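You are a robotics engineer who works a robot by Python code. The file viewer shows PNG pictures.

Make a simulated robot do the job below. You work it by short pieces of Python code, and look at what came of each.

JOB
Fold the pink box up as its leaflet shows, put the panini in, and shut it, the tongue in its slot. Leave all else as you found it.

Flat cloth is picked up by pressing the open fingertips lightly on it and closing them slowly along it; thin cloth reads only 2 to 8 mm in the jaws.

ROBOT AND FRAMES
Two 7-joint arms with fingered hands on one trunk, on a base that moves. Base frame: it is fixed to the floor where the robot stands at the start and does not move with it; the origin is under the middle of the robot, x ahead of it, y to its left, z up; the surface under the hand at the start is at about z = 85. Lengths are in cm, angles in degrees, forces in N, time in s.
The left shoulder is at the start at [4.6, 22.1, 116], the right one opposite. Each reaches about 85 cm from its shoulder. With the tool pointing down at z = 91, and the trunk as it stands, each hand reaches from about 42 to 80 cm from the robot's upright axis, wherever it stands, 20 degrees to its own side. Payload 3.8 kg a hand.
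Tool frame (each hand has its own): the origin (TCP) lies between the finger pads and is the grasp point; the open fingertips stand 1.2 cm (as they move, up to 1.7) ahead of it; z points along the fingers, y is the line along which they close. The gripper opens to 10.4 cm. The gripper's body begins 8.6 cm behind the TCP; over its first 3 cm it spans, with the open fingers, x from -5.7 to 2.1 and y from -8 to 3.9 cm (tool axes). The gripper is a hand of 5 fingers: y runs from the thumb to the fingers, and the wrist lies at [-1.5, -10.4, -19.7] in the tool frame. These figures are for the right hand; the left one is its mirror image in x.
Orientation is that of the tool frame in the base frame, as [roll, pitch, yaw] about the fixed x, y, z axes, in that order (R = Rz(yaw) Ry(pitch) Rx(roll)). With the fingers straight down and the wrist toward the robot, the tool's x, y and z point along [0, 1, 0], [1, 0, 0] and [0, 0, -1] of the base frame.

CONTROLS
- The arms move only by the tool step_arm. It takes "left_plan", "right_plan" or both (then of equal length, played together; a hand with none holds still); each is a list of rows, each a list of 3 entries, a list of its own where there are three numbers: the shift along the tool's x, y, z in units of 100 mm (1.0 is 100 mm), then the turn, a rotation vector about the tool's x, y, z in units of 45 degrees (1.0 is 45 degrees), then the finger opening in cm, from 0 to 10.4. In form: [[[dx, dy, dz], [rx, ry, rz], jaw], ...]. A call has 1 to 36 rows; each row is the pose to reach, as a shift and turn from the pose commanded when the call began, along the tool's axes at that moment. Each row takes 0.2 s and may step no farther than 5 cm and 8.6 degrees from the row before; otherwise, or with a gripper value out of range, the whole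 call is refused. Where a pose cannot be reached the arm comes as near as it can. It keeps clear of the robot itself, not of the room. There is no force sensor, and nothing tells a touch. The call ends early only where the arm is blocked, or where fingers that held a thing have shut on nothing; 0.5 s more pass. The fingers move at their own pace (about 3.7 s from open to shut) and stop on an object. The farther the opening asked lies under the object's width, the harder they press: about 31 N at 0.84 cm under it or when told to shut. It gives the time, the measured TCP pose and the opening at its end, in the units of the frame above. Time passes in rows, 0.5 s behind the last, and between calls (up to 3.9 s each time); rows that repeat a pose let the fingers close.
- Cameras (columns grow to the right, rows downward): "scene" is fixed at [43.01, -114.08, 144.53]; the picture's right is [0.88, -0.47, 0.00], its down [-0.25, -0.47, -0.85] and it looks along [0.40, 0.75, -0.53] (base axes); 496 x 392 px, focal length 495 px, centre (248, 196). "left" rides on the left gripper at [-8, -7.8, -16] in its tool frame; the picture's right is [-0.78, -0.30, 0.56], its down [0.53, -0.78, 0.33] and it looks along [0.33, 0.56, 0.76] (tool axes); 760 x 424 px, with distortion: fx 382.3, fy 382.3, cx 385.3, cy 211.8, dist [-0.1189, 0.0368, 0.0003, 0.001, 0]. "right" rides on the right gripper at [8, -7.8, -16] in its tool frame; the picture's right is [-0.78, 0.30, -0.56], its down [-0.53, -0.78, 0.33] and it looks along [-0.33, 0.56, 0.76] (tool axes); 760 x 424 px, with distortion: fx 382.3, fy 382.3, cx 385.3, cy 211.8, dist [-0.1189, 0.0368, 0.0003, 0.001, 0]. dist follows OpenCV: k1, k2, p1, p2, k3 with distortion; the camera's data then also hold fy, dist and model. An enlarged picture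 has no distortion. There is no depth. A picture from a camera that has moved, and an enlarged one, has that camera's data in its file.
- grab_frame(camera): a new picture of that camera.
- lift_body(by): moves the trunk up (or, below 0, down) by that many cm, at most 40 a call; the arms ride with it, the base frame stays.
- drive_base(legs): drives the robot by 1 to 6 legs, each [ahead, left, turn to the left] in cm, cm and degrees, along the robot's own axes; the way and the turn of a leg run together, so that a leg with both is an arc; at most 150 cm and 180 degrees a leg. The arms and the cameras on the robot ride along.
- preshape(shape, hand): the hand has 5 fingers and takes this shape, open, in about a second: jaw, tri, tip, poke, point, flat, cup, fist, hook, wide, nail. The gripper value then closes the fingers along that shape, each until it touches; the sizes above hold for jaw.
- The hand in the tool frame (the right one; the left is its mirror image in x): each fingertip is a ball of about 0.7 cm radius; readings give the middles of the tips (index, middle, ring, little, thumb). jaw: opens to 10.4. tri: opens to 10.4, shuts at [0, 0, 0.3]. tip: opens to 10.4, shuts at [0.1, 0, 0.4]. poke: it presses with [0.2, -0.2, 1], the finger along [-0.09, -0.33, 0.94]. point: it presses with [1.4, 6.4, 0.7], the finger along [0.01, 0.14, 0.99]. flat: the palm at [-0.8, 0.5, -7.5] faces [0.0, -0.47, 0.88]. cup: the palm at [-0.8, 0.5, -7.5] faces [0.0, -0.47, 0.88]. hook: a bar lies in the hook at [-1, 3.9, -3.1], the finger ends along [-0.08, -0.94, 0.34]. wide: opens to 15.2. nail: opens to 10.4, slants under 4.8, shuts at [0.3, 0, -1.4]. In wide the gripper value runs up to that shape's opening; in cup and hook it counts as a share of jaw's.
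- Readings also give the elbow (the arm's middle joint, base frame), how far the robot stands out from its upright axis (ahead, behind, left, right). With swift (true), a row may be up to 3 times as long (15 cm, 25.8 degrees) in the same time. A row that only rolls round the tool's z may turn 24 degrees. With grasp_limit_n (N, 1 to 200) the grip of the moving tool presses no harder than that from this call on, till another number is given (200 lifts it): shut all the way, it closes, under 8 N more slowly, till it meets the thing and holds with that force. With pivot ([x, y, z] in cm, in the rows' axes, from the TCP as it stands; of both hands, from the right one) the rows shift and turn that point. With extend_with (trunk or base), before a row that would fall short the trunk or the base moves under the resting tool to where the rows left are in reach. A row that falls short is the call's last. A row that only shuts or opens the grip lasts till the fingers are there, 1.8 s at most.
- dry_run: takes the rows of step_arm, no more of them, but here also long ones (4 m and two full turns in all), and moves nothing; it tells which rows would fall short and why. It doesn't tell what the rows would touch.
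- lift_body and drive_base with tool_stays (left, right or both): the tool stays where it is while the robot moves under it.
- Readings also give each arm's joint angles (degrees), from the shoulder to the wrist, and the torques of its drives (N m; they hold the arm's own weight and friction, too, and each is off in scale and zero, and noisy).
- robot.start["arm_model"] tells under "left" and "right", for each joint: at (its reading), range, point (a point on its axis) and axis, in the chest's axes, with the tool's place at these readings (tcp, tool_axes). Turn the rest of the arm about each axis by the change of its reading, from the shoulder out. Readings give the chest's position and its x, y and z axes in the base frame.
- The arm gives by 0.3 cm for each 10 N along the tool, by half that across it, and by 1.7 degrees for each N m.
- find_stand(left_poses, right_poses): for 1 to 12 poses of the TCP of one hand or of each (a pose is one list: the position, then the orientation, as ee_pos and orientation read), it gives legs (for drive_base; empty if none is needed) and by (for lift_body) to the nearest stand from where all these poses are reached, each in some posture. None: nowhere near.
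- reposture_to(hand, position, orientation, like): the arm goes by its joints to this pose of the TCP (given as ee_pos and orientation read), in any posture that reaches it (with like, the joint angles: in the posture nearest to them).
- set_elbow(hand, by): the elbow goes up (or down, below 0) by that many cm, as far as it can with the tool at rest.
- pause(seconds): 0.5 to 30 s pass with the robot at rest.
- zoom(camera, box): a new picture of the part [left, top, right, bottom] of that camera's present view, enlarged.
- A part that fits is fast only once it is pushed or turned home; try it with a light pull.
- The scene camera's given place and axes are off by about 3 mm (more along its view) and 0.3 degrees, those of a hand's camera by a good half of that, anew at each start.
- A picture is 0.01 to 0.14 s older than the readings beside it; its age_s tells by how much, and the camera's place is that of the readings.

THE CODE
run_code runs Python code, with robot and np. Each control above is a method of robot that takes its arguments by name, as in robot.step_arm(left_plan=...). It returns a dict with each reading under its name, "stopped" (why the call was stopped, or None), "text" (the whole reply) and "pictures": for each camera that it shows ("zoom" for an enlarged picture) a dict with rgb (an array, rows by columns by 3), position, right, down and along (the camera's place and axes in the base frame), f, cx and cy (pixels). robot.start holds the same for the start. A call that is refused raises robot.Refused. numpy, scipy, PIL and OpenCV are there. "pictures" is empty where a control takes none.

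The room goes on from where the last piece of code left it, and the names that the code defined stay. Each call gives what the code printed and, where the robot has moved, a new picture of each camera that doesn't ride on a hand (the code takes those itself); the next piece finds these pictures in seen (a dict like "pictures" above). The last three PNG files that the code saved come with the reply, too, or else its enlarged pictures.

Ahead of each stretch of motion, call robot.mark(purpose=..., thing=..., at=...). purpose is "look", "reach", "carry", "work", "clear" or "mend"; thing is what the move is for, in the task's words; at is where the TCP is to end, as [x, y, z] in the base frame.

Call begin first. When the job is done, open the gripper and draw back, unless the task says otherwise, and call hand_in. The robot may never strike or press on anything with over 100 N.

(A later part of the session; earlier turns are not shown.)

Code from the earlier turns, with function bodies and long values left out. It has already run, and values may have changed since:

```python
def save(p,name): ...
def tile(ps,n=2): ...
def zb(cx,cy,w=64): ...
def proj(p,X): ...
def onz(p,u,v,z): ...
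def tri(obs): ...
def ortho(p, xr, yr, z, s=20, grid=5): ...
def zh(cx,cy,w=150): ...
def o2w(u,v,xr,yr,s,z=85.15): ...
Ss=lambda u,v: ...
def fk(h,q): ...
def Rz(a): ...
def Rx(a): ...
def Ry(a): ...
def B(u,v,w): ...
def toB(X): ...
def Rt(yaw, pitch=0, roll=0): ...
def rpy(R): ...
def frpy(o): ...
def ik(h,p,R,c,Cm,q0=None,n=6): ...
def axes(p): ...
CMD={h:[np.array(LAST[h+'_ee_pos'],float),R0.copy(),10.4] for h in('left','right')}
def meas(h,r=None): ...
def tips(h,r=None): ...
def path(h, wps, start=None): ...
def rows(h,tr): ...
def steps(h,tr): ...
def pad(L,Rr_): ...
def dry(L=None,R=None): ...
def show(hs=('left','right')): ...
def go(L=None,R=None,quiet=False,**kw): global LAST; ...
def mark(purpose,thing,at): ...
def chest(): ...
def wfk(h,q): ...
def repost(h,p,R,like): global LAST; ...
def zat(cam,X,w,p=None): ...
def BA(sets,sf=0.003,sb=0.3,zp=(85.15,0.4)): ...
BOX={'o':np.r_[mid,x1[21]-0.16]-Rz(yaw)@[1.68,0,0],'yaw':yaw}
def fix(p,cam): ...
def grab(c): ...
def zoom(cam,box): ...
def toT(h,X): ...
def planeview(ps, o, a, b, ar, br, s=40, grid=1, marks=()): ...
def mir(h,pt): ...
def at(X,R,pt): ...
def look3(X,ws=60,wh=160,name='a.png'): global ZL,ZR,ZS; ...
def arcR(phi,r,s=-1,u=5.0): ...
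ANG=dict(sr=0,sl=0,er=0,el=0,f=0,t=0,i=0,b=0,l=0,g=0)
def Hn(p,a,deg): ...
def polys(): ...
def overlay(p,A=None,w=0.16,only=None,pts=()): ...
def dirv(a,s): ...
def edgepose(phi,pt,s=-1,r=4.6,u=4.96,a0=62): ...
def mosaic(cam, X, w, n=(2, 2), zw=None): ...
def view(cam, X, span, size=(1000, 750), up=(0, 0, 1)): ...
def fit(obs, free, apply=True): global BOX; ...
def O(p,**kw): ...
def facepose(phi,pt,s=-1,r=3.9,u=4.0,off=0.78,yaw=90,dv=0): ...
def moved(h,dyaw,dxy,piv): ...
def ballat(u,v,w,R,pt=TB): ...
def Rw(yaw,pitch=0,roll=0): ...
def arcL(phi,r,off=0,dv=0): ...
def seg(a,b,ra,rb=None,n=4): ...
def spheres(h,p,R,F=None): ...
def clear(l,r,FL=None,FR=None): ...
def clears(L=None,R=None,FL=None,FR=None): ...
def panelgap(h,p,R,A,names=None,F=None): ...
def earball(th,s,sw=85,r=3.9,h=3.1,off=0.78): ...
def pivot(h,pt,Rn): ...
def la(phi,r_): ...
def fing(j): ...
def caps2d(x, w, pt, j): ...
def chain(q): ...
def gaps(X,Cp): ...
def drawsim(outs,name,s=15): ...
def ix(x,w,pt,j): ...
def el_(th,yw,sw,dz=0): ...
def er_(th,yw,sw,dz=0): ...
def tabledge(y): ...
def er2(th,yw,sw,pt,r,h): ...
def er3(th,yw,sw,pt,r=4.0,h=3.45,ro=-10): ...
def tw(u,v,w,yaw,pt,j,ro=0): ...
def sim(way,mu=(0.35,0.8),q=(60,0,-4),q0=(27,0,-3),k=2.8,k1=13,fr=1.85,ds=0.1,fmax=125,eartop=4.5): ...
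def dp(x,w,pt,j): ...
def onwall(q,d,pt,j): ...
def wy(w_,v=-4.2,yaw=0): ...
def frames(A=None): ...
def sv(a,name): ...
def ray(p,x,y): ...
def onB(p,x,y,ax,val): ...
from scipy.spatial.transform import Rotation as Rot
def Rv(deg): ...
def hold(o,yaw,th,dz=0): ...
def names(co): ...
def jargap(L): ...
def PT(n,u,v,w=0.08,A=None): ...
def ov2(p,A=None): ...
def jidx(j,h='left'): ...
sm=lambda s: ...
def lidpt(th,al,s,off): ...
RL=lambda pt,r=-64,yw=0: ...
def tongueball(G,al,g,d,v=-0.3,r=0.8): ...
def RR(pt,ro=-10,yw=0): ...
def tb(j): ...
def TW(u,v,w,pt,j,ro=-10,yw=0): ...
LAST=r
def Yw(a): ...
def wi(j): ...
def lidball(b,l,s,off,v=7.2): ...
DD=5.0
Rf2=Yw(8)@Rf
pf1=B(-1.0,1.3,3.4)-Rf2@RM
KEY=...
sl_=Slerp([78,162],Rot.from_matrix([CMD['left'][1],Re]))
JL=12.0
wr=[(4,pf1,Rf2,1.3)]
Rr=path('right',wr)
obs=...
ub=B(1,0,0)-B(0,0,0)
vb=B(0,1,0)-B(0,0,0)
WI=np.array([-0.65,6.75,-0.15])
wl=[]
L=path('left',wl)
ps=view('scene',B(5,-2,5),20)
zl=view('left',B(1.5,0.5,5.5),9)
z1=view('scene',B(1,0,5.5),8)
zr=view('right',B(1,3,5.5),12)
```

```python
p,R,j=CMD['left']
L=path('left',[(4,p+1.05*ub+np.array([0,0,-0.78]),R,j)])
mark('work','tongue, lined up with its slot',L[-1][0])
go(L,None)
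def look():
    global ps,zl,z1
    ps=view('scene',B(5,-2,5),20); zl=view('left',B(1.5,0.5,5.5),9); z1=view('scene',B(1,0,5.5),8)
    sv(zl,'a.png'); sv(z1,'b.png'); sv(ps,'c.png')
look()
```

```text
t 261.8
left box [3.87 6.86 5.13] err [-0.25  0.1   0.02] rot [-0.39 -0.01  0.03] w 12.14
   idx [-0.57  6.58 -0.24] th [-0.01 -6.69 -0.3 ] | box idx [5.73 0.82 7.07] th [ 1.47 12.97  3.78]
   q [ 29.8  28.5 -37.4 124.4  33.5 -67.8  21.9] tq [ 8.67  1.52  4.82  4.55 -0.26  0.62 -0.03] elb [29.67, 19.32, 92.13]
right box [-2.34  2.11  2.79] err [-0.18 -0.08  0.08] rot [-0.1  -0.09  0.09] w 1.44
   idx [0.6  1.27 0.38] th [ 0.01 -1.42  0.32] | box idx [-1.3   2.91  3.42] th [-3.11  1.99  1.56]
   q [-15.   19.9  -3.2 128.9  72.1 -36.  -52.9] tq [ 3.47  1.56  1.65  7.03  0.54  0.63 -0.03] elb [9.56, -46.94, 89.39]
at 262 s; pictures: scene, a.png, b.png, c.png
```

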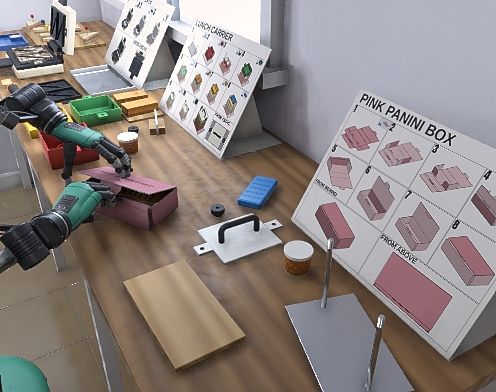

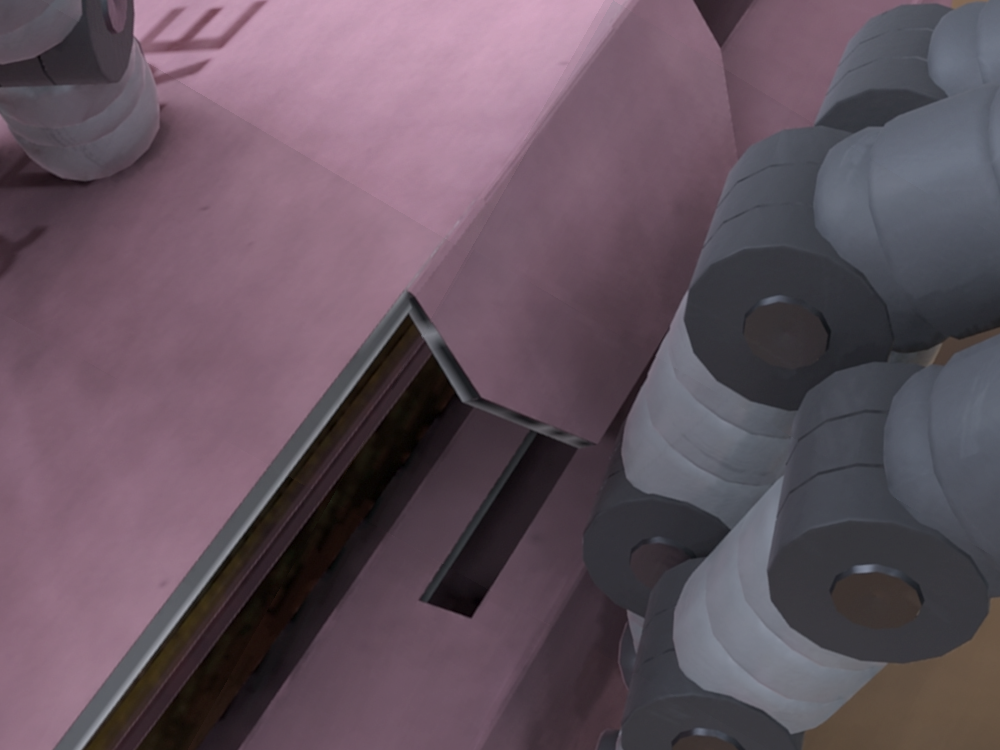

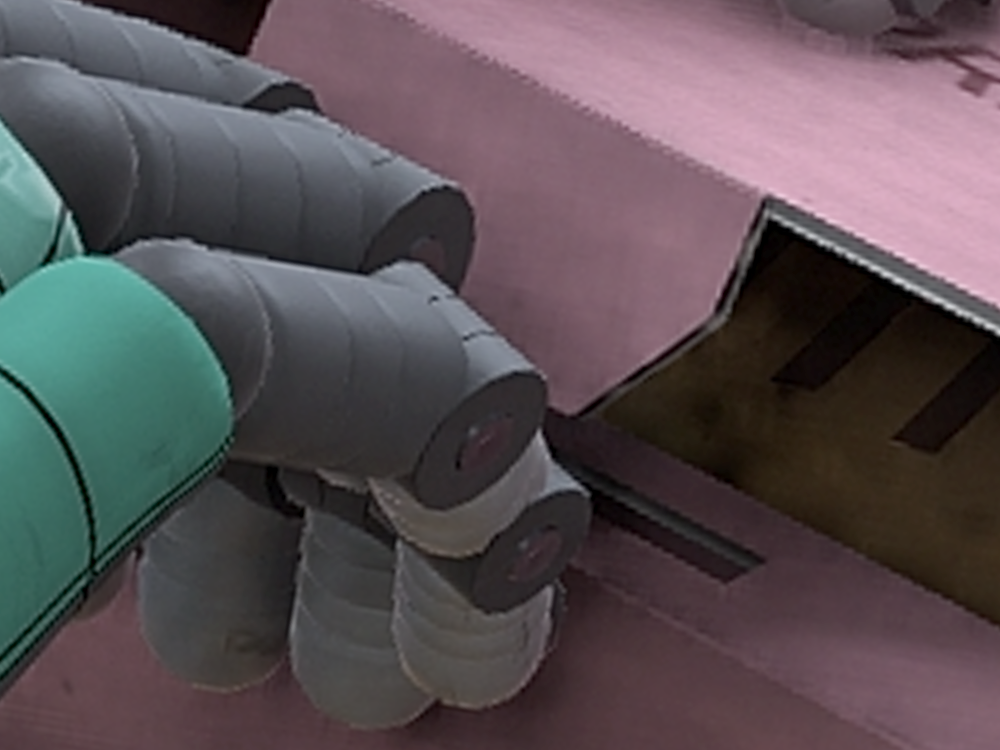

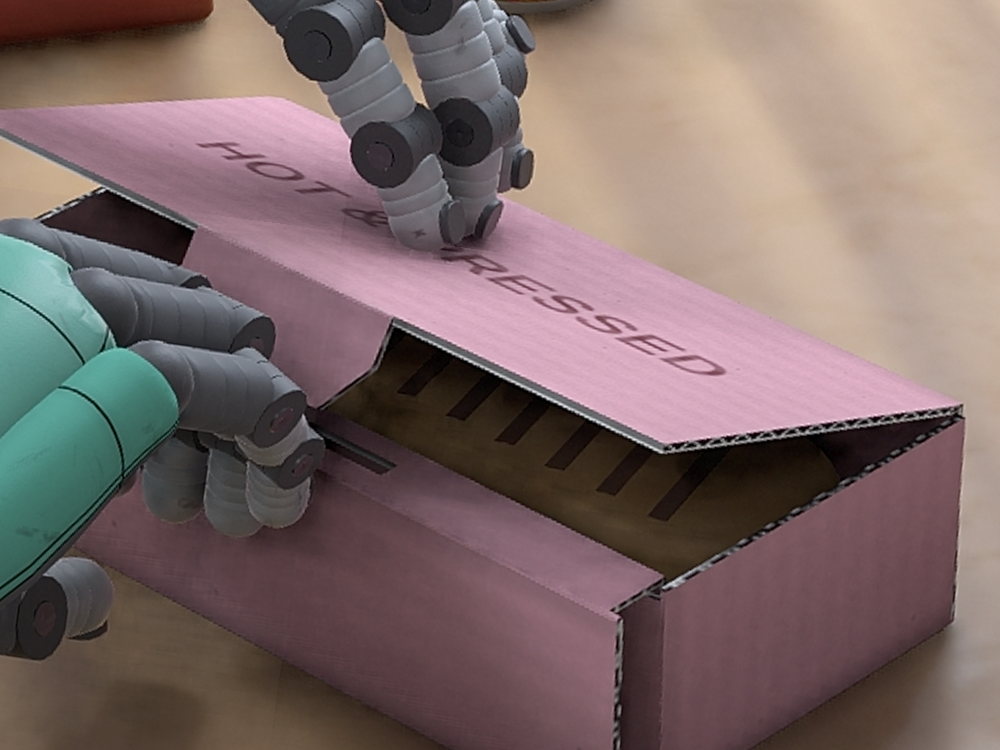

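```python
pm,Rm_=meas('right')[:2]; MT=np.array(LAST['right_fingertips'][1])
mb=toB(pm+Rm_@MT); print(mb, toB(pm+Rm_@np.array(LAST['right_fingertips'][2])))
p,R,j=CMD['right']; Xc=p+R@MT; Rn=Rv(4)@R
def mid(u,w,R_): return Xc+(u-mb[0])*ub+np.array([0,0,w-mb[2]])-0.3*vb*(w>5)-R_@MT
Rr=path('right',[(2,mid(mb[0]-0.55,3.9,Rv(2)@R),Rv(2)@R,j),(3,mid(mb[0]-0.45,5.8,Rn),Rn,j),(4,mid(-0.13,5.8,Rn),Rn,j)])
d=dry(None,Rr); clears(None,Rr); assert 'short' not in d['text']
mark('work','tongue, guided over its slot',Rr[-1][0])
go(None,Rr); look()
```

```text
[-0.86  1.29  3.53] [-0.91 -0.49  3.8 ]
right 9 rows, max step [0.7 1. ]
every row is in reach
right fingertips at the last pose, as now bent (base frame): [[56.8, -21.9, 90.9], [58.0, -23.1, 91.0], [59.0, -24.5, 91.3], [59.4, -26.0, 92.2], [55.9, -23.6, 88.9]]
hand-hand (4.6, 'index', 'index', 8)
t 264.0
left box [3.89 6.88 5.14] err [-0.22  0.12  0.03] rot [-0.03  0.04 -0.16] w 12.14
   idx [-0.6   6.8  -0.25] th [-0.01 -6.69 -0.3 ] | box idx [5.82 0.63 7.1 ] th [ 1.48 12.99  3.83]
   q [ 30.   28.4 -37.4 124.3  33.6 -68.3  22.1] tq [ 9.46  0.22  4.4   4.67  0.12  0.56 -0.04] elb [29.68, 19.07, 92.74]
right box [-1.5   1.84  4.74] err [-0.12 -0.05 -0.14] rot [ 0.14 -0.08  0.22] w 1.44
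   idx [0.6  1.27 0.38] th [ 0.01 -1.42  0.32] | box idx [-0.5   2.64  5.44] th [-2.18  1.72  3.46]
   q [-13.8  20.   -3.  129.4  75.7 -34.6 -55.2] tq [3.61 1.4  2.03 7.28 0.66 0.69 0.01] elb [10.41, -46.85, 89.35]
at 264 s; pictures: scene, a.png, b.png, c.png
```

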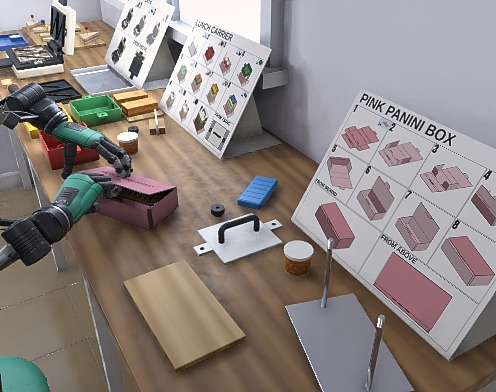

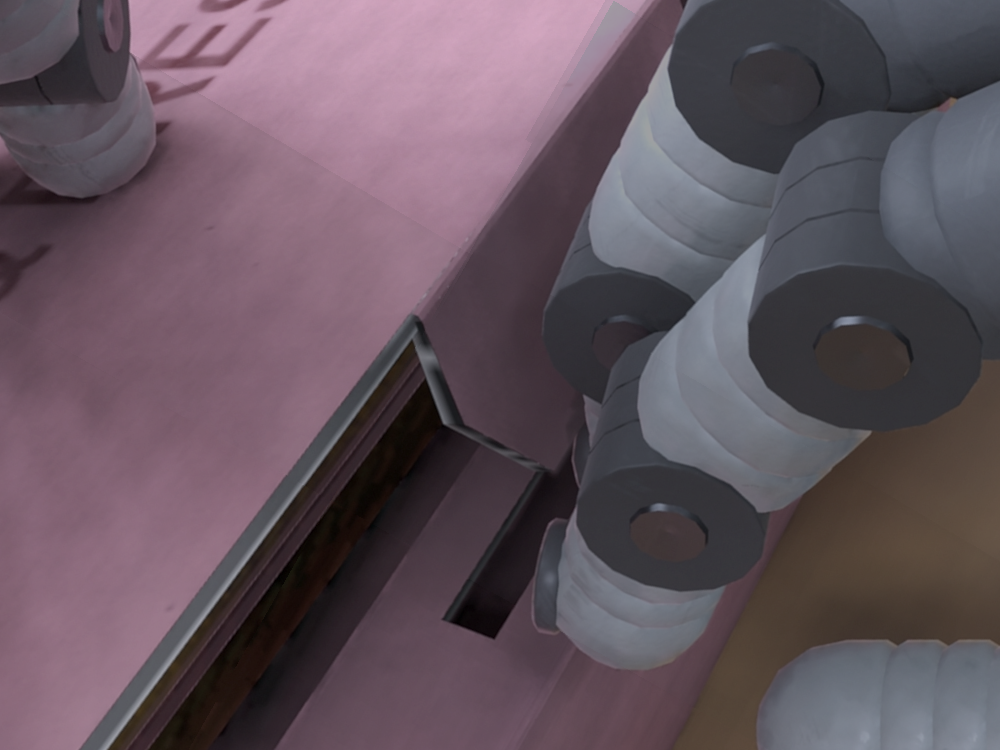

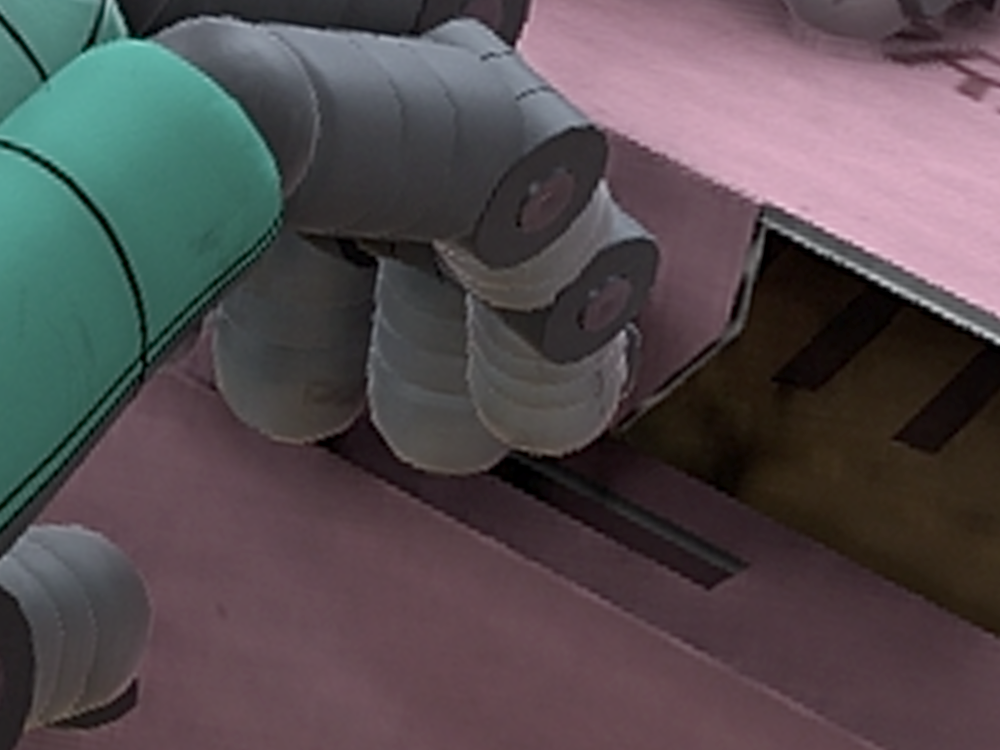

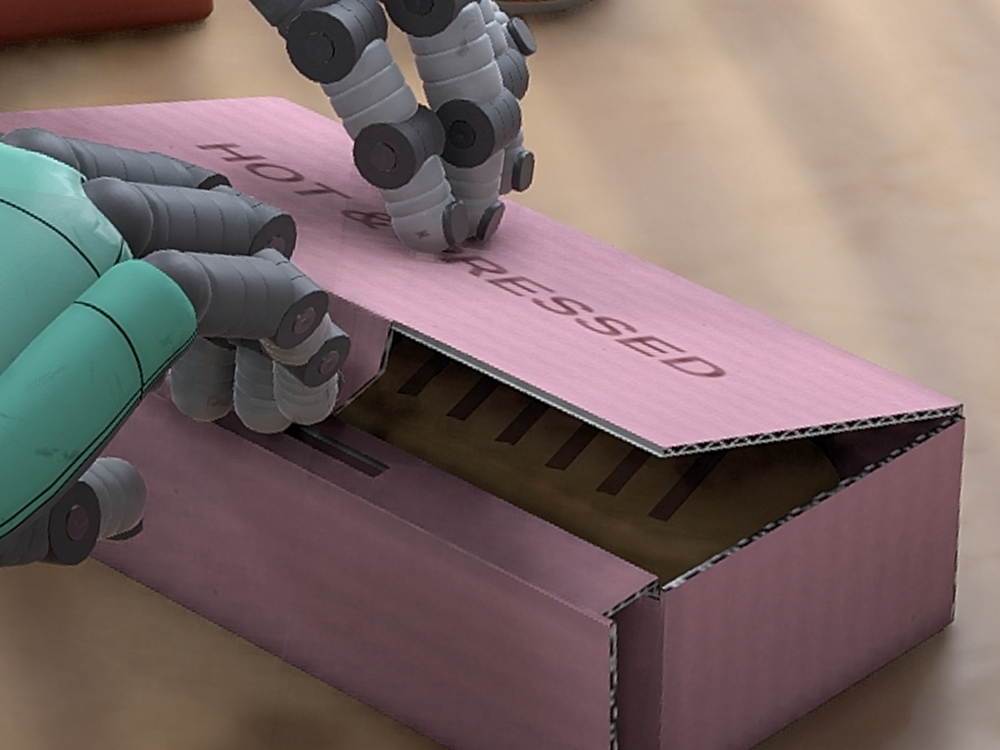

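```python
for nm,p_,xy,v in [('tipL',zl,(543,470),1.79),('hingeL',zl,(416,326),2.68),('slot LB',zl,(442,619),2.87),('slot LF',zl,(495,638),2.87),('tipR',z1,(619,432),-1.79),('hingeR',z1,(761,216),-2.68),('slot RB',z1,(750,566),-2.87),('slot RF',z1,(711,589),-2.87)]:
    print(nm,onB(p_,*xy,1,v).round(2))
pm,Rm_=meas('right')[:2]; print([toB(pm+Rm_@np.array(t)).round(2) for t in LAST['right_fingertips']])
pm,Rm_=meas('left')[:2]; print([toB(pm+Rm_@np.array(t)).round(2) for t in LAST['left_fingertips']])
```

```text
tipL [0.53 1.79 5.81]
hingeL [1.24 2.68 7.82]
slot LB [0.98 2.87 4.84]
slot LF [0.49 2.87 4.82]
tipR [ 0.57 -1.79  5.91]
hingeR [ 1.23 -2.68  7.97]
slot RB [ 0.96 -2.87  4.98]
slot RF [ 0.53 -2.87  4.95]
[array([-0.5 ,  2.64,  5.44]), array([-0.18,  0.95,  5.42]), array([-0.14, -0.77,  5.84]), array([-0.59, -2.27,  6.82]), array([-2.18,  1.72,  3.46])]
[array([5.82, 0.63, 7.1 ]), array([7.36, 1.2 , 6.51]), array([8.86, 1.81, 6.61]), array([10.57,  3.1 ,  8.3 ]), array([ 1.48, 12.99,  3.83])]
at 264 s; pictures: none, as the robot has not moved
```

```python
p,R,j=CMD['right']
Rr=path('right',[(2,p+0.24*ub+[0,0,0.08],R,j),(4,None,None,None)])
p,R,j=CMD['left']; H=B(10.3,0,4.95)
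def rotl(a): M=Rv(a); return H+M@(p-H),M@R,j
L=path('left',[(1,None,None,None),(1,*rotl(1)),(2,*rotl(5)),(2,*rotl(8.5))])
d=dry(L,Rr); clears(L,Rr); assert 'short' not in d['text']
mark('work','tongue, into its slot',L[-1][0])
go(L,Rr); look()
```

```text
left 6 rows, max step [0.2 2. ]
right 6 rows, max step [0.1 0. ]
every row is in reach
left fingertips at the last pose, as now bent (base frame): [[62.9, -20.2, 91.6], [63.9, -18.9, 91.4], [64.9, -17.6, 91.7], [65.2, -15.7, 93.6], [52.9, -12.1, 87.8]]
right fingertips at the last pose, as now bent (base frame): [[57.0, -21.8, 91.0], [58.2, -23.0, 91.0], [59.2, -24.4, 91.4], [59.6, -25.9, 92.3], [56.1, -23.5, 89.0]]
hand-hand (3.5, 'index', 'index', 5)
t 265.7
left box [4.05 6.71 4.3 ] err [-0.1  -0.05  0.11] rot [-0.41 -0.05 -0.29] w 12.13
   idx [-0.6   6.8  -0.25] th [-0.01 -6.69 -0.3 ] | box idx [5.69 0.48 6.57] th [ 1.85 12.8   2.61]
   q [ 28.3  29.  -41.  126.4  23.4 -65.9  21.5] tq [ 8.21  0.37  3.99  4.14  0.13  0.24 -0.05] elb [28.73, 19.4, 92.37]
right box [-1.19  1.85  4.85] err [-0.05 -0.04 -0.11] rot [ 0.04 -0.01  0.3 ] w 1.46
   idx [0.6  1.27 0.38] th [ 0.01 -1.42  0.32] | box idx [-0.19  2.65  5.55] th [-1.87  1.73  3.57]
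   q [-13.1  19.7  -3.5 129.1  74.8 -34.6 -54.6] tq [ 4.2   2.01  1.8   7.48  0.76  0.77 -0.04] elb [10.56, -46.89, 89.24]
at 266 s; pictures: scene, a.png, b.png, c.png
```

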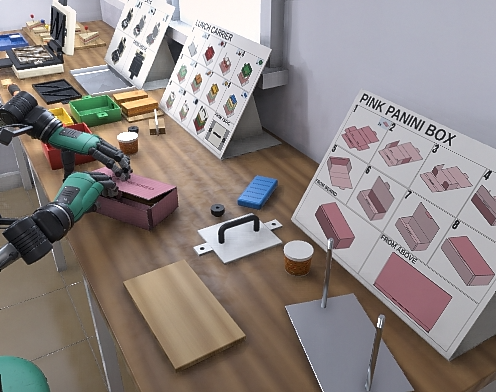

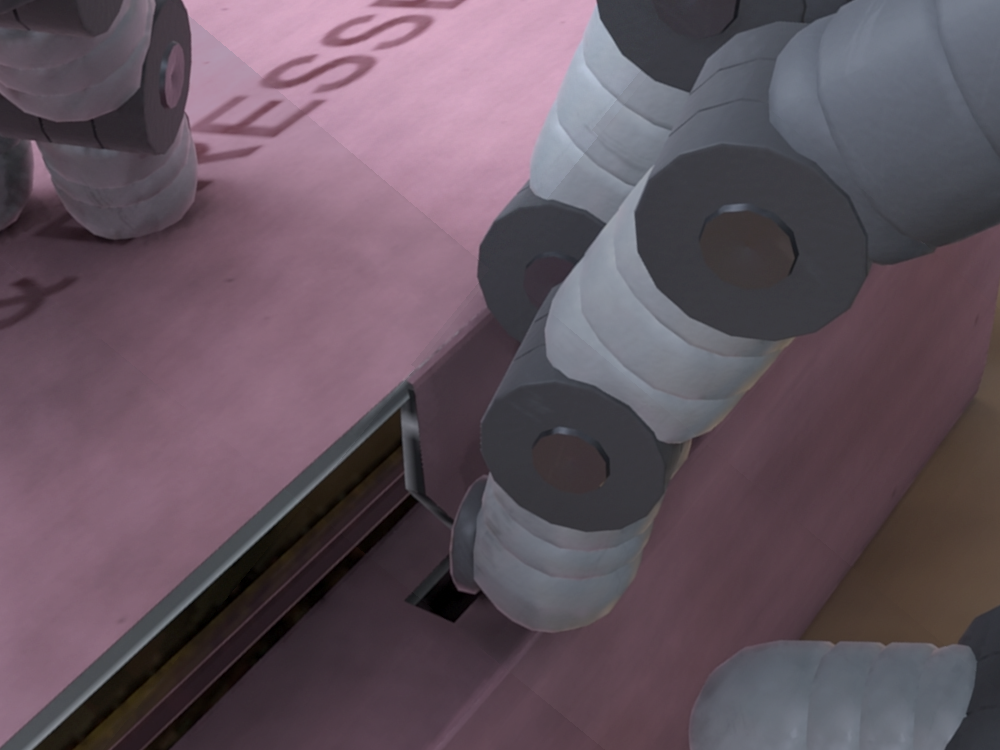

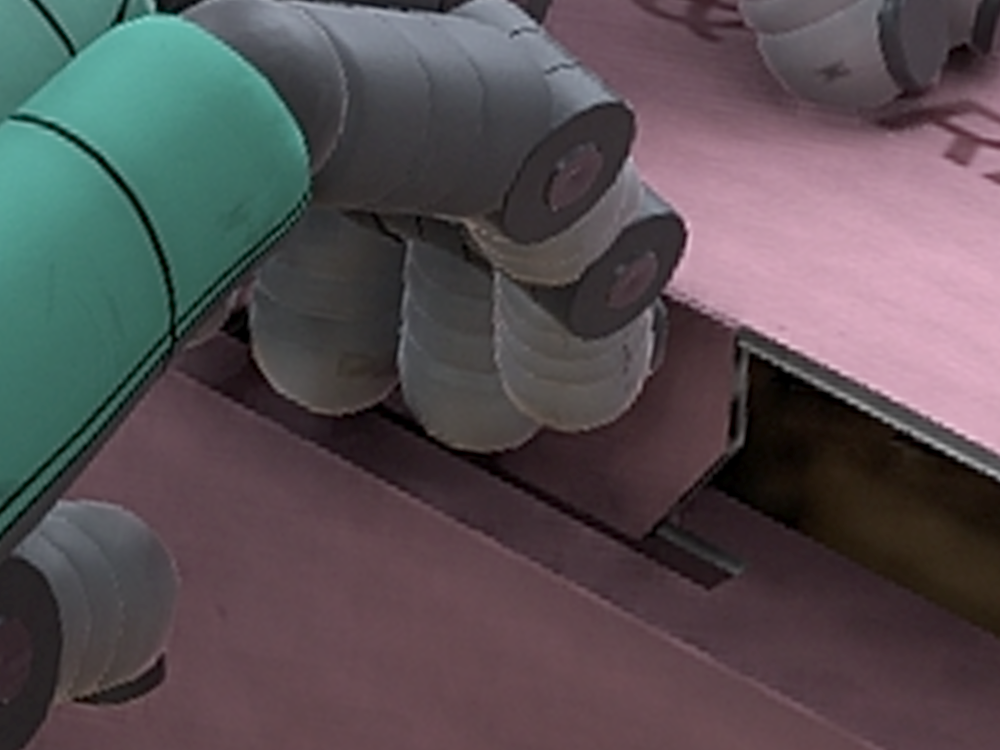

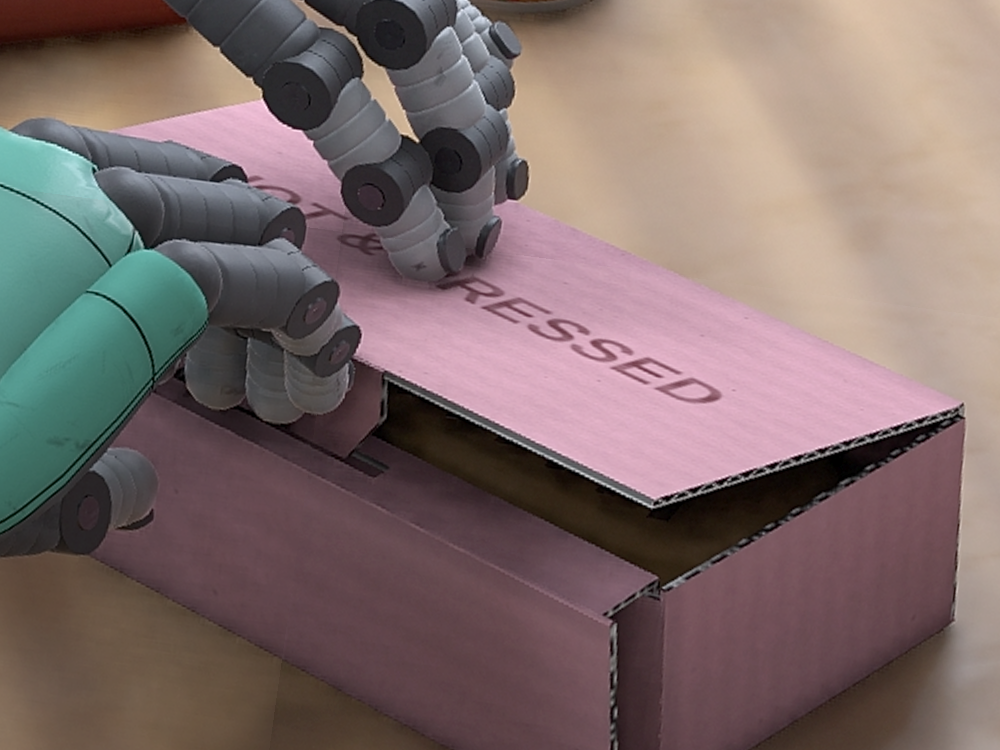

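```python
print(onB(z1,645,540,1,-1.79).round(2),onB(z1,741,340,1,-2.68).round(2))
pm,Rm_=meas('left')[:2]; TL=np.array(LAST['left_fingertips'])
p,R,j=CMD['left']; Ic=p+R@TL[0]
def dn(s,extra=0):
    M=Rot.from_rotvec(np.radians(6*s)*ub).as_matrix()@Rv(9*s); R_=M@R
    return Ic-0.15*s*ub+np.array([0,0,-0.97*s-extra])-R_@TL[0],R_,j
q_,R_,_=dn(1); print([toB(q_+R_@t+(pm-p)).round(2) for t in TL])
L=path('left',[(2,*dn(0.35)),(2,*dn(0.7)),(2,*dn(1)),(2,*dn(1,0.3))])
p2,R2,j2=CMD['right']
Rr=path('right',[(2,None,None,None),(3,p2-0.9*ub+[0,0,0.3],R2,j2),(3,None,None,None)])
d=dry(L,Rr); clears(L,Rr); assert 'short' not in d['text']
mark('work','lid of the pink box, pressed shut',L[-1][0])
go(L,Rr); look()
pm,Rm_=meas('left')[:2]; print([toB(pm+Rm_@np.array(t)).round(2) for t in LAST['left_fingertips']])
```

```text
[ 0.87 -1.79  4.79] [ 1.03 -2.68  6.94]
[array([5.51, 0.45, 5.55]), array([7.06, 0.97, 5.6 ]), array([8.55, 1.57, 6.12]), array([9.68, 2.63, 8.37]), array([ 2.38, 13.22,  2.46])]
left 8 rows, max step [0.2 1.9]
right 8 rows, max step [0.4 0. ]
every row is in reach
left fingertips at the last pose, as now bent (base frame): [[62.7, -20.3, 90.4], [63.8, -19.0, 90.5], [64.8, -17.8, 91.1], [65.0, -16.2, 93.3], [53.1, -11.5, 87.3]]
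right fingertips at the last pose, as now bent (base frame): [[56.2, -22.3, 91.3], [57.5, -23.4, 91.4], [58.4, -24.7, 91.6], [58.8, -26.4, 92.6], [55.3, -24.0, 89.3]]
hand-hand (2.7, 'palm', 'index', 7)
t 267.8
left box [4.2  7.02 3.72] err [-0.17  0.04  0.36] rot [-0.87 -0.04 -0.11] w 12.14
   idx [-0.6   6.8  -0.25] th [-0.01 -6.69 -0.3 ] | box idx [5.43 0.57 5.6 ] th [ 2.32 13.29  2.3 ]
   q [ 31.5  27.9 -46.5 126.5  15.3 -71.6  19.3] tq [ 6.16  2.11  3.53  2.83  0.   -0.34  0.01] elb [30.21, 18.56, 92.17]
right box [-2.11  2.    5.25] err [-0.06  0.11 -0.01] rot [ 0.04 -0.08  0.22] w 1.45
   idx [0.6  1.27 0.38] th [ 0.01 -1.42  0.32] | box idx [-1.11  2.8   5.95] th [-2.79  1.88  3.97]
   q [-14.8  20.4  -2.3 130.6  75.8 -34.7 -54.8] tq [ 3.83  2.29  1.94  7.1   0.61  0.64 -0.02] elb [9.78, -47.12, 89.51]
[array([5.43, 0.57, 5.6 ]), array([7.15, 1.06, 5.75]), array([8.47, 1.69, 6.16]), array([9.59, 2.79, 8.4 ]), array([ 2.32, 13.29,  2.3 ])]
at 268 s; pictures: scene, a.png, b.png, c.png
```

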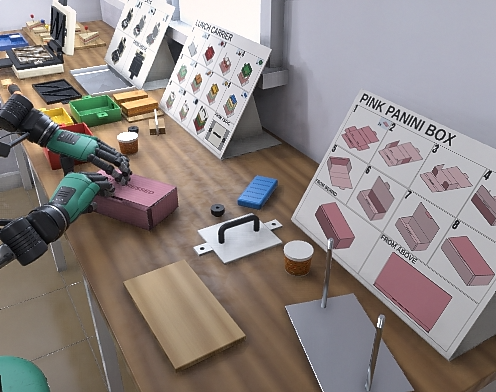

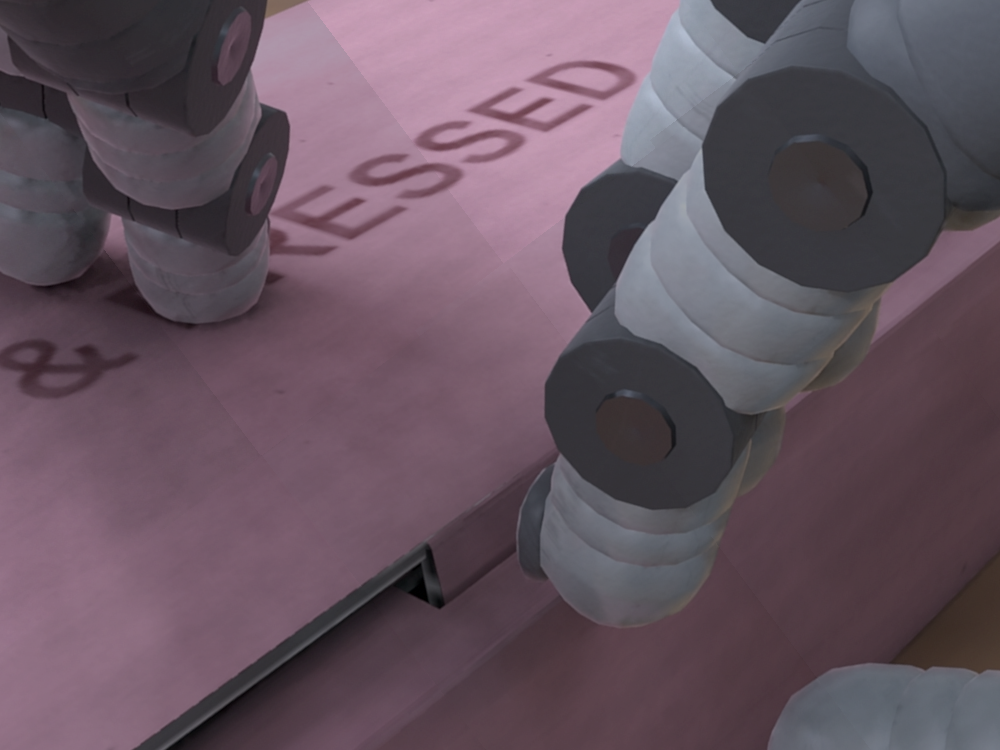

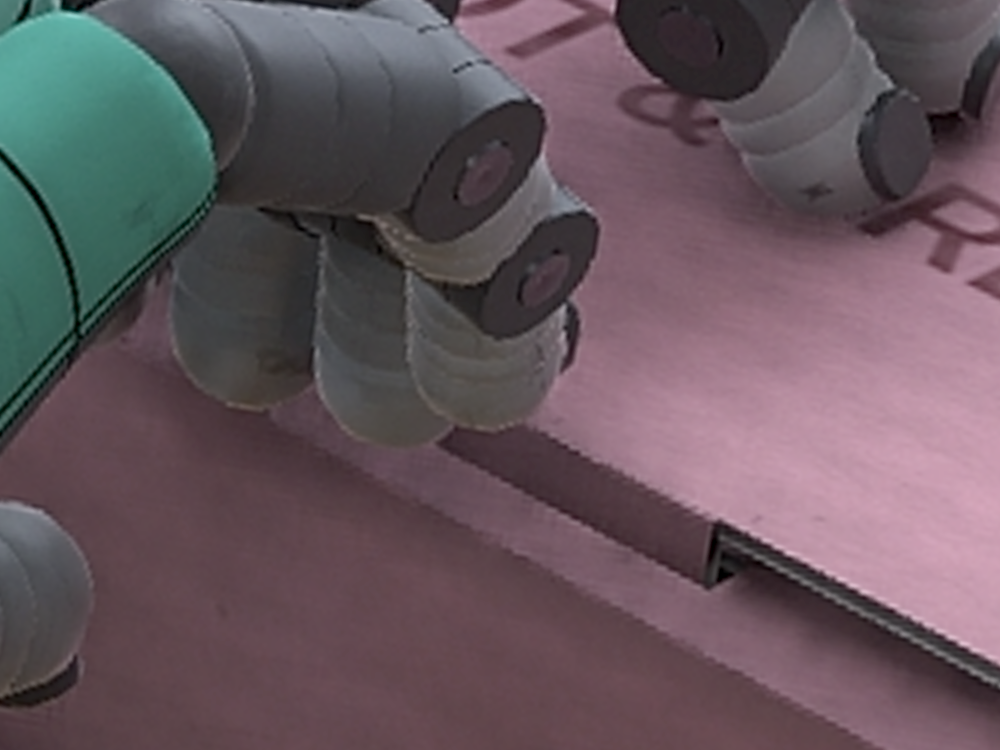

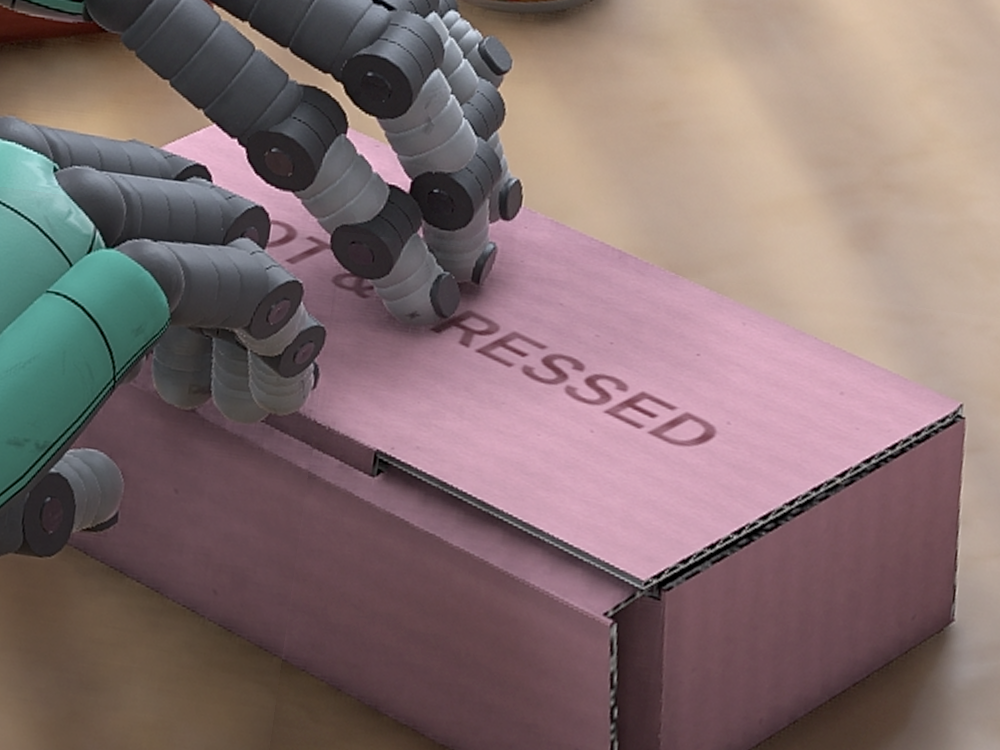

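```python
print(onB(z1,718,532,1,-2.68).round(2), onB(ps,644,587,1,-9.65).round(2))
z1_old=z1
p,R,j=CMD['left']
L=path('left',[(3,p+np.array([0,0,-0.55]),R,j)])
mark('work','lid of the pink box, pressed home',L[-1][0])
go(L,None); look()
pm,Rm_=meas('left')[:2]; print([toB(pm+Rm_@np.array(t)).round(2) for t in LAST['left_fingertips']])
```

```text
[ 0.79 -2.68  5.28] [ 0.79 -9.65  5.27]
t 268.8
left box [4.22 7.06 3.58] err [-0.16  0.08  0.77] rot [-1.66  0.18 -0.15] w 12.24
   idx [-0.6   6.8  -0.25] th [-0.01 -6.69 -0.3 ] | box idx [5.42 0.63 5.55] th [ 2.35 13.31  2.07]
   q [ 30.8  28.2 -46.5 126.4  14.6 -70.2  19.4] tq [ 4.52  3.18  2.53  0.9   0.26 -1.09 -0.04] elb [29.79, 18.84, 92.21]
right box [-2.15  2.01  5.3 ] err [-0.11  0.11  0.04] rot [ 0.04 -0.08  0.22] w 1.45
   idx [0.6  1.27 0.38] th [ 0.01 -1.42  0.32] | box idx [-1.15  2.8   6.  ] th [-2.83  1.88  4.02]
   q [-14.8  20.4  -2.2 130.7  75.9 -34.7 -54.7] tq [3.28 2.36 2.09 7.33 0.65 0.58 0.04] elb [9.78, -47.12, 89.51]
[array([5.42, 0.63, 5.55]), array([7.03, 1.17, 5.64]), array([8.46, 1.76, 6.11]), array([9.57, 2.88, 8.35]), array([ 2.35, 13.31,  2.07])]
at 269 s; pictures: scene, a.png, b.png, c.png
```

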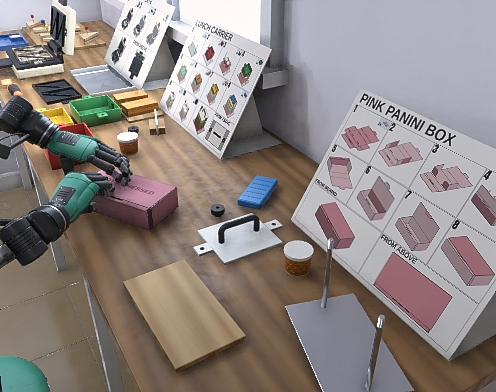

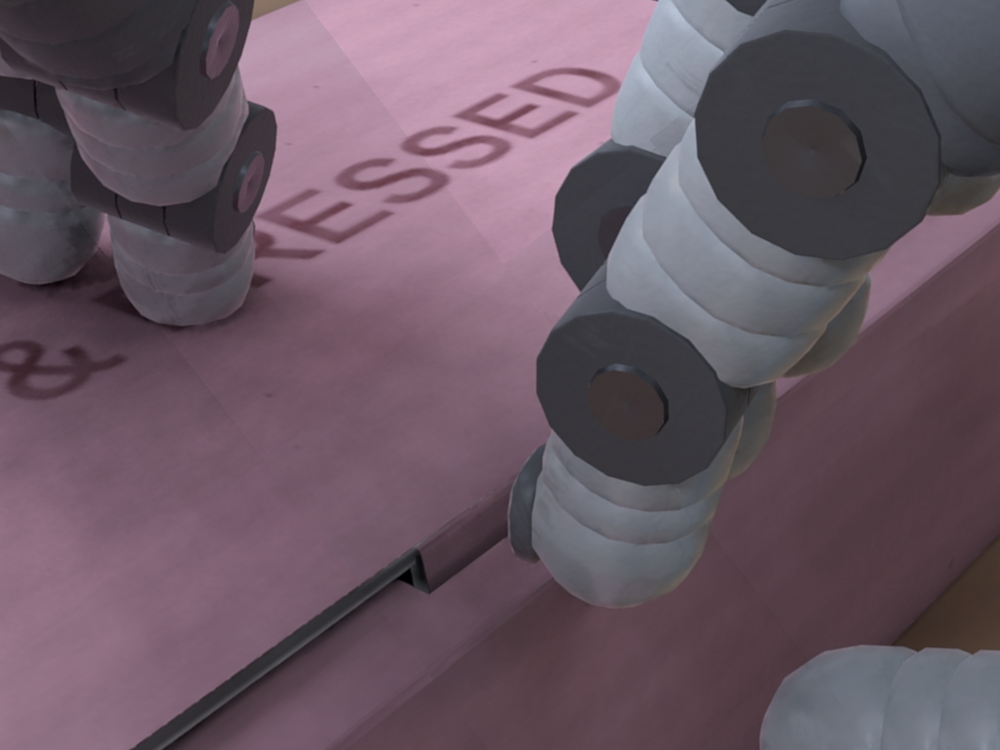

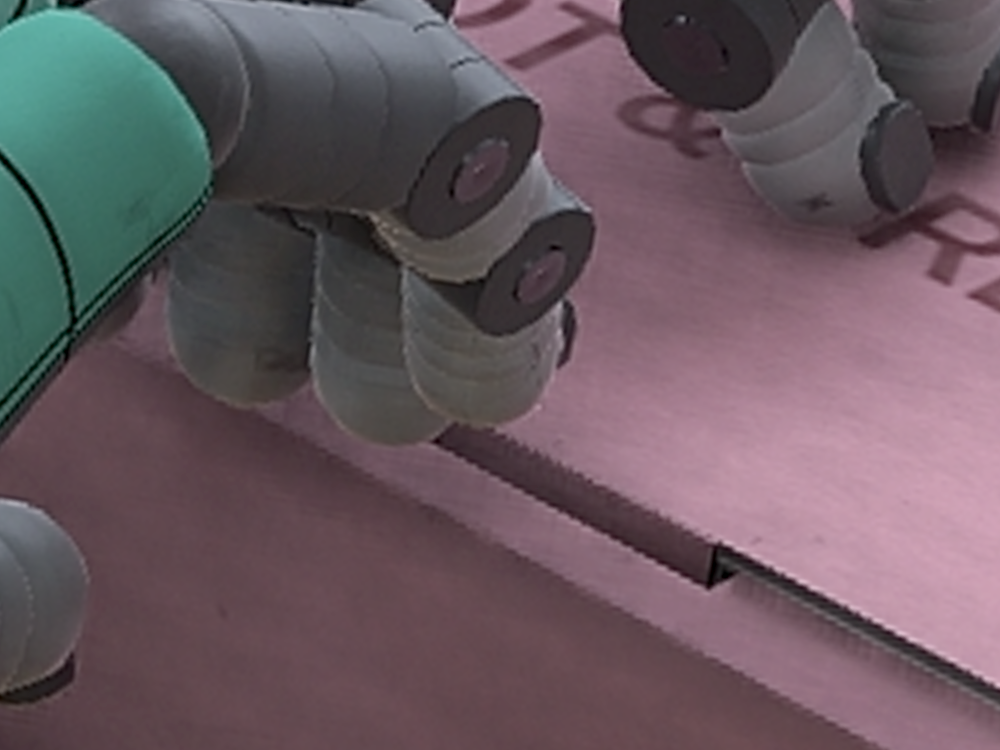

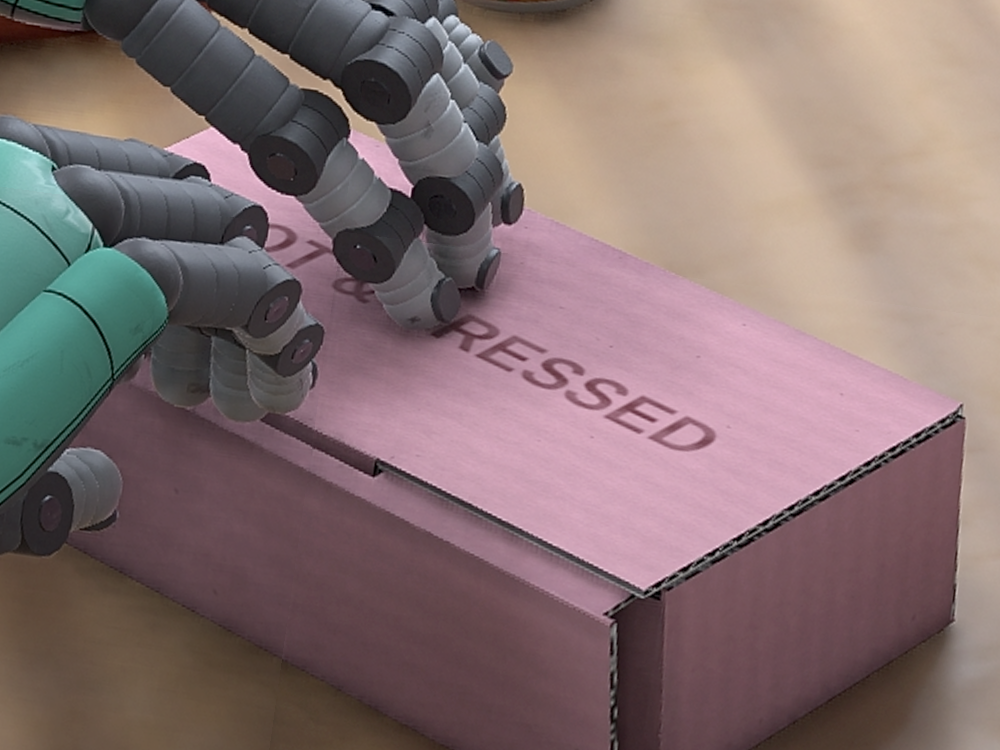

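```python
print(onB(z1,718,553,1,-2.68).round(2))
p,R,j=CMD['left']
L=path('left',[(4,p+np.array([0,0,1.45]),R,j)])
mark('clear','lid of the pink box',L[-1][0])
go(L,None); look()
pm,Rm_=meas('left')[:2]; print([toB(pm+Rm_@np.array(t)).round(2) for t in LAST['left_fingertips']])
```

```text
[ 0.79 -2.68  5.09]
t 270.2
left box [4.26 7.07 4.23] err [-0.12  0.09 -0.03] rot [ 0.03 -0.05 -0.11] w 12.05
   idx [-0.6   6.32 -0.13] th [-0.01 -6.69 -0.3 ] | box idx [5.4  1.02 5.78] th [ 2.35 13.35  2.92]
   q [ 32.6  27.3 -46.1 126.6  16.3 -73.7  19.1] tq [ 9.47 -0.58  4.9   5.26 -0.19  0.58  0.08] elb [31.05, 18.32, 92.68]
right box [-2.08  1.96  5.28] err [-0.04  0.07  0.02] rot [ 0.04 -0.08  0.22] w 1.45
   idx [0.6  1.27 0.38] th [ 0.01 -1.42  0.32] | box idx [-1.09  2.76  5.98] th [-2.76  1.84  4.  ]
   q [-14.8  20.4  -2.2 130.7  75.8 -34.7 -54.7] tq [ 3.63  1.86  2.01  7.14  0.64  0.63 -0.02] elb [9.78, -47.12, 89.51]
[array([5.4 , 1.02, 5.78]), array([7.11, 1.31, 6.05]), array([8.55, 1.72, 6.57]), array([9.68, 2.78, 8.82]), array([ 2.35, 13.35,  2.92])]
at 270 s; pictures: scene, a.png, b.png, c.png
```

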